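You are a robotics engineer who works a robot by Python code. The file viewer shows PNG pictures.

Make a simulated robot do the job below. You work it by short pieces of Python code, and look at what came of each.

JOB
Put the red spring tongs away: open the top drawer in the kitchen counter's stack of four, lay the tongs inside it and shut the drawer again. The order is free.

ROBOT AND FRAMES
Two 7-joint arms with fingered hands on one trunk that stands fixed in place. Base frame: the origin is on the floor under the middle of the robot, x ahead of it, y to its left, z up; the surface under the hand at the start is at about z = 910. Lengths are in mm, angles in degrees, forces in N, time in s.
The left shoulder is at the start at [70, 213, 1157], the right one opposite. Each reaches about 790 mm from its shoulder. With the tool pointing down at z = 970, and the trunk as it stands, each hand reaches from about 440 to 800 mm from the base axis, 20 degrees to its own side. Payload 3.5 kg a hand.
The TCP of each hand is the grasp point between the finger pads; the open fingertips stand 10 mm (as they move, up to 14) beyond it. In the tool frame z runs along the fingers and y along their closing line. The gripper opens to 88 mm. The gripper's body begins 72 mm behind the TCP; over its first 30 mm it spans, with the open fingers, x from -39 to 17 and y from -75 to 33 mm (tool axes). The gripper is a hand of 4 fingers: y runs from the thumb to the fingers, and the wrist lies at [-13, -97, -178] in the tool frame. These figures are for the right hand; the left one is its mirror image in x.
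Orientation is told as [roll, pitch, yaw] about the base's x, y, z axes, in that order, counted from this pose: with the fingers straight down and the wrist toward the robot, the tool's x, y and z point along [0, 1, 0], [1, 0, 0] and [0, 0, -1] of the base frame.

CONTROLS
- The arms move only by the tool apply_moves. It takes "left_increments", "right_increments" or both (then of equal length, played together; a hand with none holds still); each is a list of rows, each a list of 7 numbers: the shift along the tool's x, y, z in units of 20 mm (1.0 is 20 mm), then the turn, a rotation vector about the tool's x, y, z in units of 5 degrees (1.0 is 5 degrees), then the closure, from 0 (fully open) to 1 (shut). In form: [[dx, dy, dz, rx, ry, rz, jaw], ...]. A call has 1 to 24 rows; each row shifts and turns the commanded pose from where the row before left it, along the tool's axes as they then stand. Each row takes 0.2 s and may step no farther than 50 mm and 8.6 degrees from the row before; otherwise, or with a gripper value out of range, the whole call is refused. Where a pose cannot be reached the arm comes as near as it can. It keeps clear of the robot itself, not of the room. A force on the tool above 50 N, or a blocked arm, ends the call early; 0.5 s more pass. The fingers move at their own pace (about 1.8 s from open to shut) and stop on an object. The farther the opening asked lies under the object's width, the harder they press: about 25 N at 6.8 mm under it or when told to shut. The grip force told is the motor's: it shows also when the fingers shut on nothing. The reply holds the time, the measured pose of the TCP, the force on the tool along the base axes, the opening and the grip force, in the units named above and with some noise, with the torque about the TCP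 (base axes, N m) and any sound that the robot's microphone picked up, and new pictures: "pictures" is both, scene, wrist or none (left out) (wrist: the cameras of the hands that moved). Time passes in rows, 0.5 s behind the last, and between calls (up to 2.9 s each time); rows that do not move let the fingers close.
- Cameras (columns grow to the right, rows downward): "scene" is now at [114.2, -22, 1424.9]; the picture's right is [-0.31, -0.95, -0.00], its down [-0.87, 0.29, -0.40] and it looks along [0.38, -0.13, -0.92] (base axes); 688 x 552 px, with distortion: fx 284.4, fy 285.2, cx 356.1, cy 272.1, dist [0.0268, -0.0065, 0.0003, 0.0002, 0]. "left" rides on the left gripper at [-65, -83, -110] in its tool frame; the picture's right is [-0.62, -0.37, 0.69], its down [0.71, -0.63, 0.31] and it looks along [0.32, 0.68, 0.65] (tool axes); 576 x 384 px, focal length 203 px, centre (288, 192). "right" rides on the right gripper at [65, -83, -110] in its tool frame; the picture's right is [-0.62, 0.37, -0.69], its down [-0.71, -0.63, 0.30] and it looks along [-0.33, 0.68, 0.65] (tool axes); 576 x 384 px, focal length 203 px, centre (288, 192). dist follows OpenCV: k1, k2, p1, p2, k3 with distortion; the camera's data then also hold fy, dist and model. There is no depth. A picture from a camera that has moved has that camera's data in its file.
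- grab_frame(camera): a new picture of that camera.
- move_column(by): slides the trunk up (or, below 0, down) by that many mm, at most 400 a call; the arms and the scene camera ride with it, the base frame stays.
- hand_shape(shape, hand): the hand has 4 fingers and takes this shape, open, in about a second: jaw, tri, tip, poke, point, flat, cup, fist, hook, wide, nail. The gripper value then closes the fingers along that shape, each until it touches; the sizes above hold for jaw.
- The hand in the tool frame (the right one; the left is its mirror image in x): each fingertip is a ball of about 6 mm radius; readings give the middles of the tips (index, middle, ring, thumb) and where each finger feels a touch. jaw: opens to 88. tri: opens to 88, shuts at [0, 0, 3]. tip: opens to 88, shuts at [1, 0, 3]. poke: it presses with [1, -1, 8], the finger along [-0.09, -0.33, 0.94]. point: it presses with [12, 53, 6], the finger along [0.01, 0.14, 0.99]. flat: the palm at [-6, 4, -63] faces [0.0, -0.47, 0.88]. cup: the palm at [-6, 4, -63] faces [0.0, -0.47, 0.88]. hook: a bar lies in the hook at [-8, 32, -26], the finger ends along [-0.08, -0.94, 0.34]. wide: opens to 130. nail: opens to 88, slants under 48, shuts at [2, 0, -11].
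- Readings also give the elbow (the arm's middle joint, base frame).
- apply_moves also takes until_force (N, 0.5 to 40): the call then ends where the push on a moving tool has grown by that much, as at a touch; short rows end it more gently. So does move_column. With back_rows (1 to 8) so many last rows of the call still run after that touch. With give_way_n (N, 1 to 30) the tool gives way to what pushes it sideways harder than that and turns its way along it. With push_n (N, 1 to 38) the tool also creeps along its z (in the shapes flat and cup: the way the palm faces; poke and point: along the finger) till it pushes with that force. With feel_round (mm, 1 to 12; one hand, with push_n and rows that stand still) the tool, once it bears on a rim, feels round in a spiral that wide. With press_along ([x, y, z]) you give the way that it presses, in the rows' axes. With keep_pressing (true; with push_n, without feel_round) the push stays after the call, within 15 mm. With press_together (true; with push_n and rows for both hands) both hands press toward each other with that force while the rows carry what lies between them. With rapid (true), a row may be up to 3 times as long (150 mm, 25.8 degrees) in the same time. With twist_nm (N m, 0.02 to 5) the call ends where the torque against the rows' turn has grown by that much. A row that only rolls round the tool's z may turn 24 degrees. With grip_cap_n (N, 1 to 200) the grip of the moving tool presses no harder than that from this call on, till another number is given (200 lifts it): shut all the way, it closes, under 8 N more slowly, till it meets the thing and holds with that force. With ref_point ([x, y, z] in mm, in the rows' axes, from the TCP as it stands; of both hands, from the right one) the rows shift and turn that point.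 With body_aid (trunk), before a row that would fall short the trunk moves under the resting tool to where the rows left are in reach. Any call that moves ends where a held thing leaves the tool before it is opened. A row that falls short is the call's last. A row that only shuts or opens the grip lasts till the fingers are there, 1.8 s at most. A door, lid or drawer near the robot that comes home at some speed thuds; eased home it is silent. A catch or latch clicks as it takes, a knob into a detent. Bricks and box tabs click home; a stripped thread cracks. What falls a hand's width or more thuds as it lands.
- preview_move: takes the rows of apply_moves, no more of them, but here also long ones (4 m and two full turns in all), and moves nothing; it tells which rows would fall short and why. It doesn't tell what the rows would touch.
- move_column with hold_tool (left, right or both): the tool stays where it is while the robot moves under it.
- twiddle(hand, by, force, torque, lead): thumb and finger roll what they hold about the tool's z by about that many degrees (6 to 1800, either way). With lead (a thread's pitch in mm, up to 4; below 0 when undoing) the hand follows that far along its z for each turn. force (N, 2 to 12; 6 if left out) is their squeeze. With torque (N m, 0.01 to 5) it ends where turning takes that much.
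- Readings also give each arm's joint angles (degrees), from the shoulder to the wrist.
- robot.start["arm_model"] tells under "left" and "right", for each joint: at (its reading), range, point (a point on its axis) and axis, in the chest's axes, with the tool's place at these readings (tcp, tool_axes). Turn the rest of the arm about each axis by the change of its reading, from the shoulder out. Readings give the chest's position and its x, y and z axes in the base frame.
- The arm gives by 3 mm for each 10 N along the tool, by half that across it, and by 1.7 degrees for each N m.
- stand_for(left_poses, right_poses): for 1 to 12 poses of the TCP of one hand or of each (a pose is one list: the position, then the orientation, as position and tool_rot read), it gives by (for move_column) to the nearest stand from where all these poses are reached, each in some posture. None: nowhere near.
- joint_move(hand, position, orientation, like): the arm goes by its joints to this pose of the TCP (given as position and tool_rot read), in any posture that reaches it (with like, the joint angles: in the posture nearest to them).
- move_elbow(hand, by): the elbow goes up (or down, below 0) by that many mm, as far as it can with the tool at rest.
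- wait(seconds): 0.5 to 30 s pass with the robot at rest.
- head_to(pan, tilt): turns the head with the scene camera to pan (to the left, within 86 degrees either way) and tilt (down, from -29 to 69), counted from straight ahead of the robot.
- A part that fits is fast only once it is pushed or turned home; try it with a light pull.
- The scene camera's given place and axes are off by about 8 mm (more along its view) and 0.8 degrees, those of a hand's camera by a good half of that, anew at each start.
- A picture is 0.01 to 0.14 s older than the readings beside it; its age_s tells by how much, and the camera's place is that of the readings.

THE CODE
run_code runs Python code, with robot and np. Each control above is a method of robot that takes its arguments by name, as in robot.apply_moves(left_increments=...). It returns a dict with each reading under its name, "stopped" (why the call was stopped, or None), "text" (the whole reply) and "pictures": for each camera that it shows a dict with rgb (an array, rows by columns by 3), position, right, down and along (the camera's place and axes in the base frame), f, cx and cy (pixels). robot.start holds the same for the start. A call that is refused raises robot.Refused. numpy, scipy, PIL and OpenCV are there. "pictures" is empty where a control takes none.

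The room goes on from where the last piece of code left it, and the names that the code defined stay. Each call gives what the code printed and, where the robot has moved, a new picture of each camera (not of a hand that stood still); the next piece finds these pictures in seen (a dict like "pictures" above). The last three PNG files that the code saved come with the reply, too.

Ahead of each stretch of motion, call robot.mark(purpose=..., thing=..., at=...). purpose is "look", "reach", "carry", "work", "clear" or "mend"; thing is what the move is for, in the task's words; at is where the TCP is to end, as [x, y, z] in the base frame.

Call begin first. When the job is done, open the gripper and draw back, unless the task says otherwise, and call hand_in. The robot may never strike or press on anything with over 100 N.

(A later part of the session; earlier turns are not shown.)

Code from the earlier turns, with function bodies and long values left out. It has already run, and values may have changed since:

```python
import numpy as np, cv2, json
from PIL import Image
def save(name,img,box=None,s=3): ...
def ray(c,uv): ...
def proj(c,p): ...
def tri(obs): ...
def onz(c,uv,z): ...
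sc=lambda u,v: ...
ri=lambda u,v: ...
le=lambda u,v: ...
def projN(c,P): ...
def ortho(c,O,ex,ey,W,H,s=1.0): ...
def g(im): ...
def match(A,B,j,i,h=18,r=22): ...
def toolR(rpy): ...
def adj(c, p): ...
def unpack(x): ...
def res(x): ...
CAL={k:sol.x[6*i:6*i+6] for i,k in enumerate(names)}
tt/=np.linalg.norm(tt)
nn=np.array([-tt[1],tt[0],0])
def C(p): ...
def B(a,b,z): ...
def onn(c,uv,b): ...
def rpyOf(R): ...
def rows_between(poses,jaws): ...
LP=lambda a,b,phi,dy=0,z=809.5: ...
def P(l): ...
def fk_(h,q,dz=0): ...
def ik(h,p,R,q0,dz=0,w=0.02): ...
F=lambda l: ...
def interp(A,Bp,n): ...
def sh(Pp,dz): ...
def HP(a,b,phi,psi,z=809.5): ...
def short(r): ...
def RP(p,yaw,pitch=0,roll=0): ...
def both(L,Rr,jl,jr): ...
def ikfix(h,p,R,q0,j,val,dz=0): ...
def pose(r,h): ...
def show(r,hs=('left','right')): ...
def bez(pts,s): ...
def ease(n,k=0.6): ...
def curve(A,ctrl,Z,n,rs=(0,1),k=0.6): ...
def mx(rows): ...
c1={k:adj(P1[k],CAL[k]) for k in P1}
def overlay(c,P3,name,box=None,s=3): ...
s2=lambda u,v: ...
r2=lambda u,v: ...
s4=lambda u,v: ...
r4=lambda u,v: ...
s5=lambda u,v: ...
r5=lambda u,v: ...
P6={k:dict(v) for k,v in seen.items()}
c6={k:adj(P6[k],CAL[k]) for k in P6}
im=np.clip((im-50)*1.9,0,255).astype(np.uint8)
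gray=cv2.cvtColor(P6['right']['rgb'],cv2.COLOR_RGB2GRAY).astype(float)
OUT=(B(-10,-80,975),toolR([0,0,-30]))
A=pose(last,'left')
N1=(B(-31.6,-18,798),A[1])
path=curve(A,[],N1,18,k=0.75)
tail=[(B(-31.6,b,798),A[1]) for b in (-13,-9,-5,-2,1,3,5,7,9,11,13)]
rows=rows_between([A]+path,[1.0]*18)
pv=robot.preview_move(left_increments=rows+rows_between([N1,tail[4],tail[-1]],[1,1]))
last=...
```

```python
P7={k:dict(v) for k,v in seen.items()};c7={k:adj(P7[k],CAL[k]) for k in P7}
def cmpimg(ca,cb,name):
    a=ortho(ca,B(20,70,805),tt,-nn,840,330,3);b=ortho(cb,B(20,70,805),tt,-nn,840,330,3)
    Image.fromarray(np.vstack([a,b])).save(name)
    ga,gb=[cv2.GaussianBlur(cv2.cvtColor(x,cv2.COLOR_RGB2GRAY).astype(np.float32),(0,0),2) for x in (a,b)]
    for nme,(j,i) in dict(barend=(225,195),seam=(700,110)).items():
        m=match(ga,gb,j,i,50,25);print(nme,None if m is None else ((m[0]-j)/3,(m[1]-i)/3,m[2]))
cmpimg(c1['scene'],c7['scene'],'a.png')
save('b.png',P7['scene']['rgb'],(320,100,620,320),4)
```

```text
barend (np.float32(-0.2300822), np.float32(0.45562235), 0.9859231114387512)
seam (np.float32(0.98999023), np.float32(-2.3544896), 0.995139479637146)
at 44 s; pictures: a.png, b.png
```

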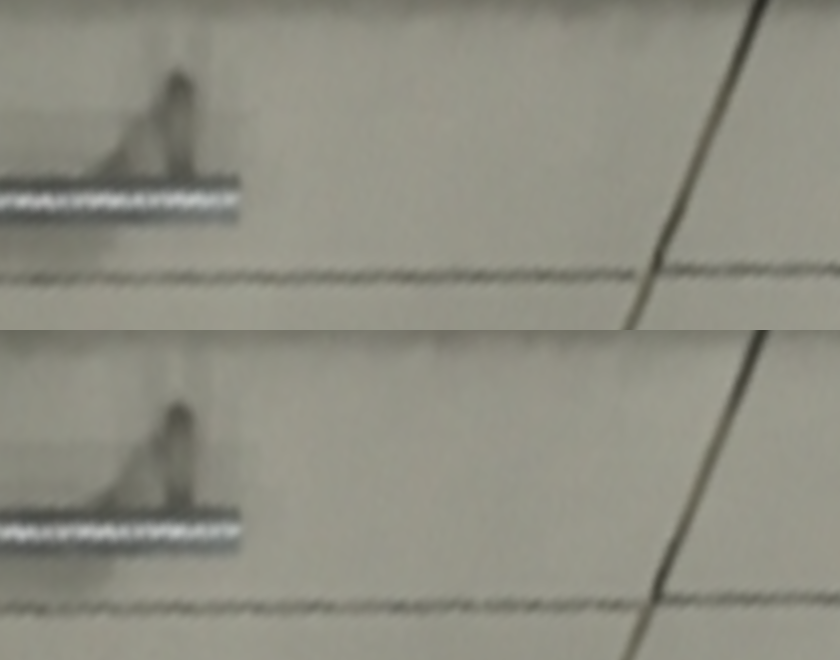

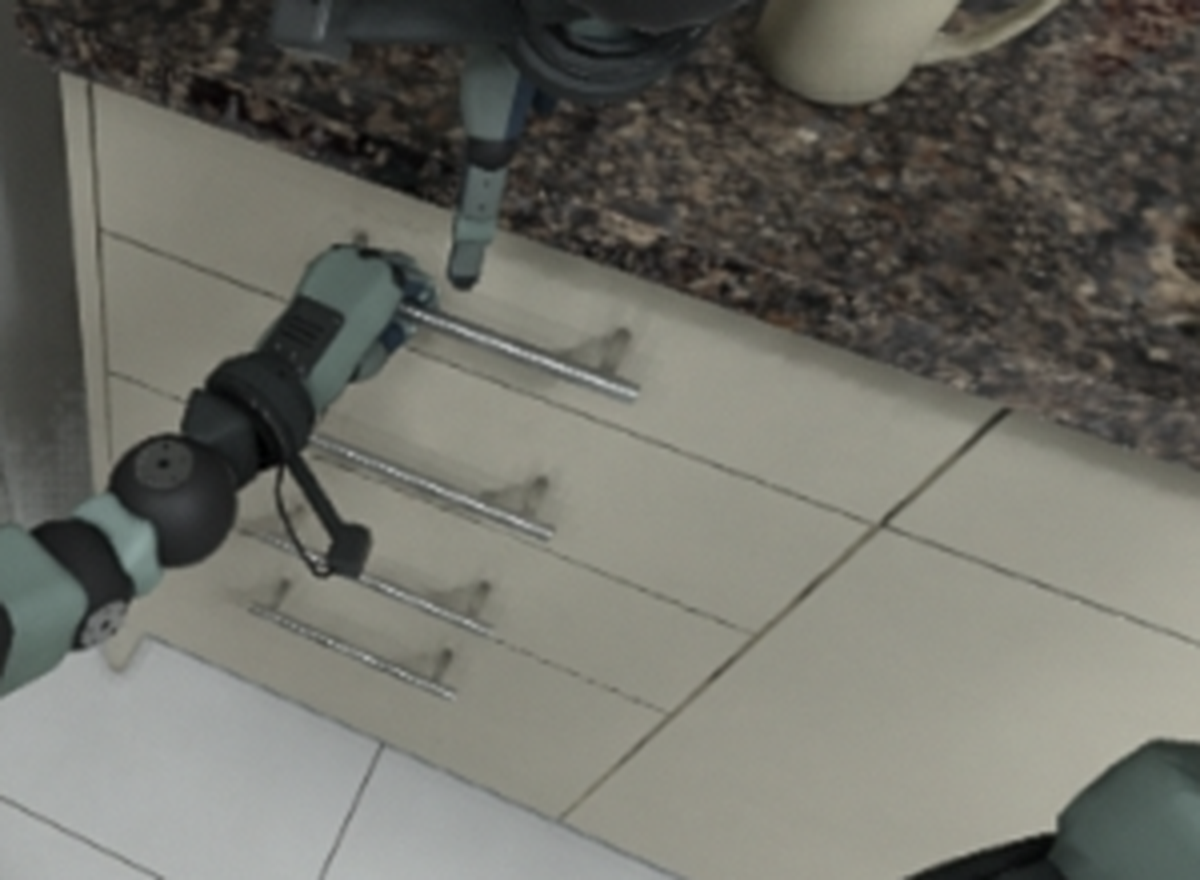

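```python
A=pose(last,'left')
END=(B(-70,-130,860),A[1])
path=curve(A,[A[0]-A[1][:,2]*60],END,10,k=0.75)
rows=rows_between([A]+path,[.68,.68,.68,.68,.6,.4,.2,0,0,0]);print(mx(rows))
pv=robot.preview_move(left_increments=rows);print(pv['text'].split('\n')[0])
if 'every row' in pv['text']:
    robot.mark(purpose='clear',thing='top drawer handle',at=F(END[0]))
    r=robot.apply_moves(left_increments=[[0,0,0,0,0,0,.68]]);show(r,('left',));last=r
    if r['stopped'] is None and r['left_width']>22:
        r=robot.apply_moves(left_increments=rows);show(r);last=r
```

```text
(np.float64(22.5), np.float64(0.0))
every row is in reach
t 46.2 stopped None chest [3.3, -0.9, 1047.7]
   left_position: [523.7, -311.1, 795.6]
   left_tool_rot: [-17.0, -56.1, -45.6]
   left_ft_force: [-0.8, 0.1, 0.4]
   left_mean force: [0.26, 0.2, -0.57]
   left_torque: [-0.03, -0.01, -0.01]
   left_width: 27.5
   left_grasp_force: 0.1
   left_shape: jaw
   left_fingertips: [[-5.2, 19.3, 2.7], [9.4, 20.0, 2.2], [23.0, 20.2, 0.2], [0.0, -20.1, 3.0]]
   left_joint angles: [64.3, -15.8, 63.6, 47.2, -35.5, 7.6, -87.5]
   left_elbow: [313.9, 105.8, 917.3]
   left joints allow a turn about the tool's z of: [20.0, -50.0]
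   left counter axes [-34.1  11.3 795.6]
t 48.8 stopped None chest [1.9, -1.0, 1050.3]
   left_position: [449.9, -187.6, 863.7]
   left_tool_rot: [-17.1, -56.0, -45.5]
   left_ft_force: [-0.1, 0.3, 0.2]
   left_torque: [-0.01, -0.01, 0.01]
   left_width: 85.3
   left_grasp_force: 0.1
   left_shape: jaw
   left_fingertips: [[-5.5, 49.4, 3.0], [9.1, 50.2, 3.8], [23.6, 50.9, -0.3], [0.4, -49.6, 0.8]]
   left_joint angles: [78.9, 12.8, 58.0, 103.5, -46.2, 26.3, -103.5]
   left_elbow: [354.2, 255.1, 976.8]
   right_position: [443.0, -265.3, 972.1]
   right_tool_rot: [-0.1, 0.0, -30.3]
   right_ft_force: [1.0, 0.1, -0.5]
   right_torque: [0.01, -0.02, 0.02]
   right_width: 88.0
   right_grasp_force: 0.0
   right_shape: jaw
   right_fingertips: [[4.5, 50.6, 1.7], [-9.4, 50.1, 4.2], [-23.0, 49.7, 0.3], [0.2, -49.7, -0.2]]
   right_joint angles: [164.7, 29.9, 31.6, 129.1, 60.8, -6.6, 16.7]
   right_elbow: [165.2, -345.0, 1294.8]
   left joints allow a turn about the tool's z of: [140.0, -140.0]
   left counter axes [ -68.2 -128.5  863.7]
   right counter axes [ -8.8 -78.  972.1]
at 49 s; pictures: scene, left
```

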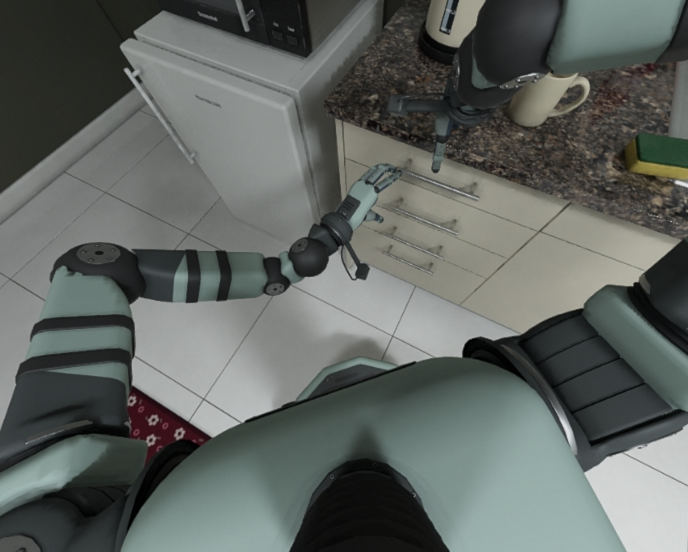

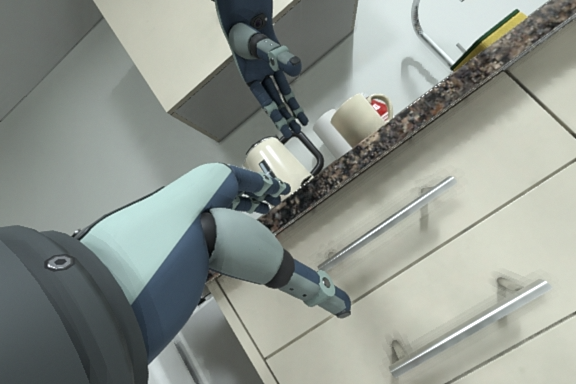

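```python
P8={k:robot.grab_frame(camera=k)['pictures'][k] for k in ('scene','right')};c8={k:adj(P8[k],CAL[k]) for k in P8}
cmpimg(c1['scene'],c8['scene'],'a.png')
Image.fromarray(np.vstack([ortho(c,B(-320,400,911),tt,-nn,850,560,1) for c in (c1['scene'],c8['scene'])])).save('b.png')
save('c.png',P8['right']['rgb'],None,2)
```

```text
barend (np.float32(-0.5834605), np.float32(0.3491262), 0.9758360981941223)
seam (np.float32(1.3116659), np.float32(-3.0563023), 0.9947850704193115)
at 49 s; pictures: a.png, b.png, c.png
```

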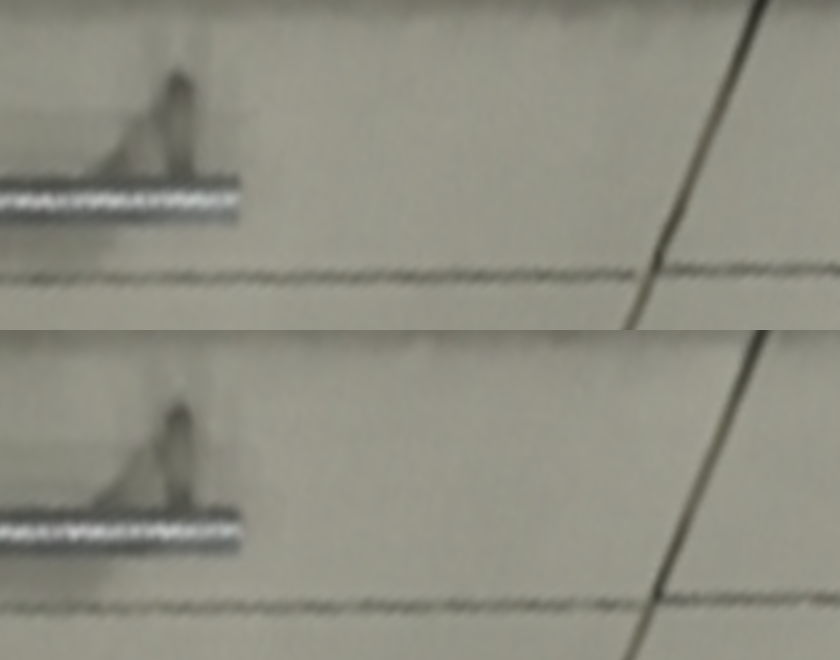

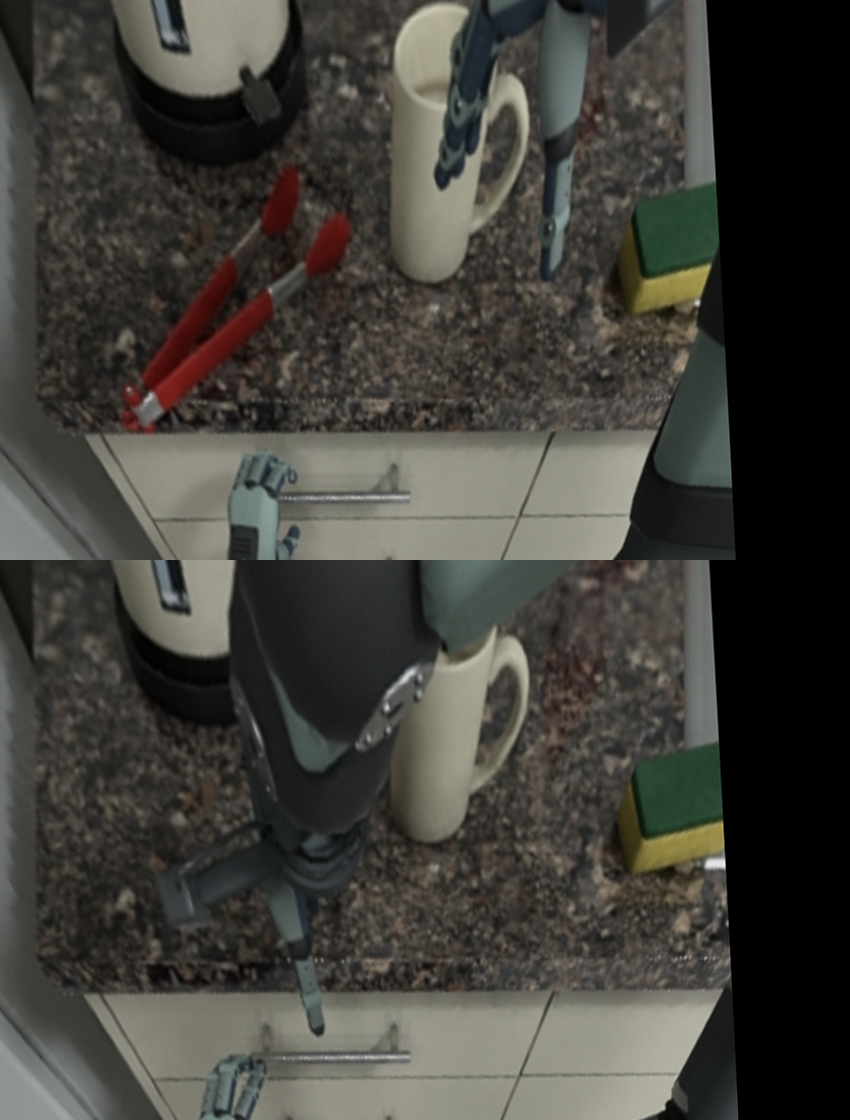

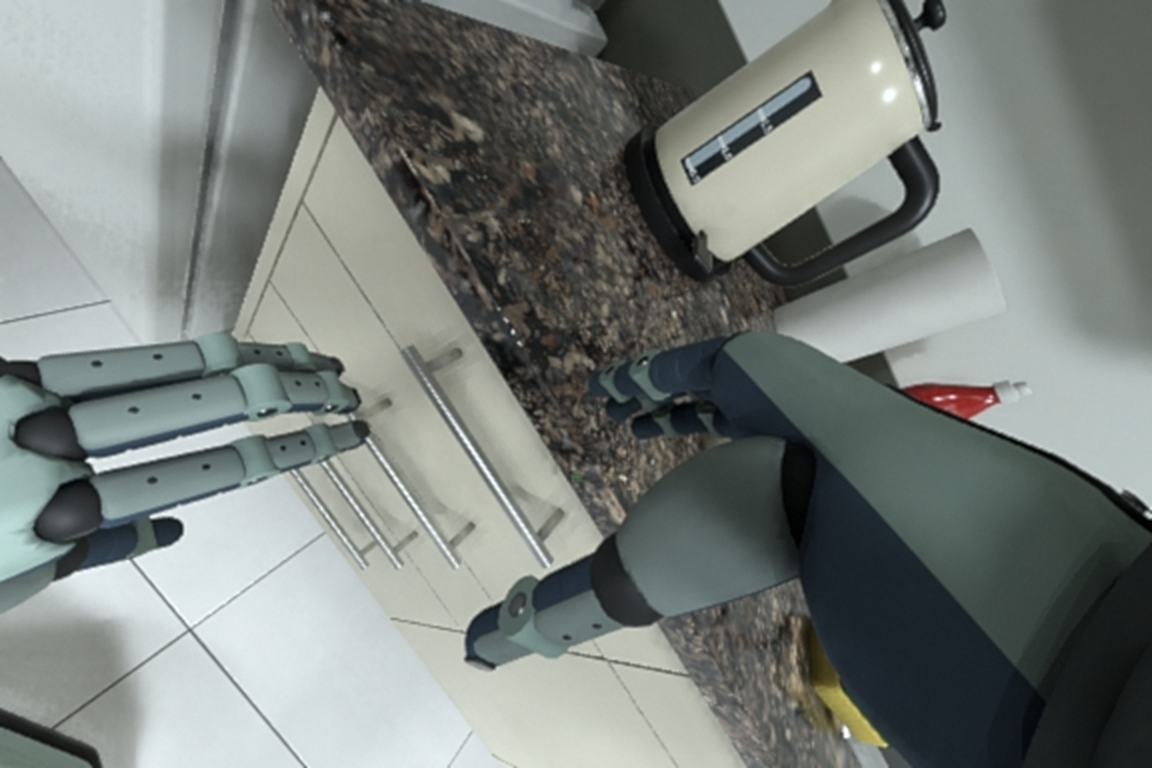

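Request:
hand_in()

```text
Handed in.
```

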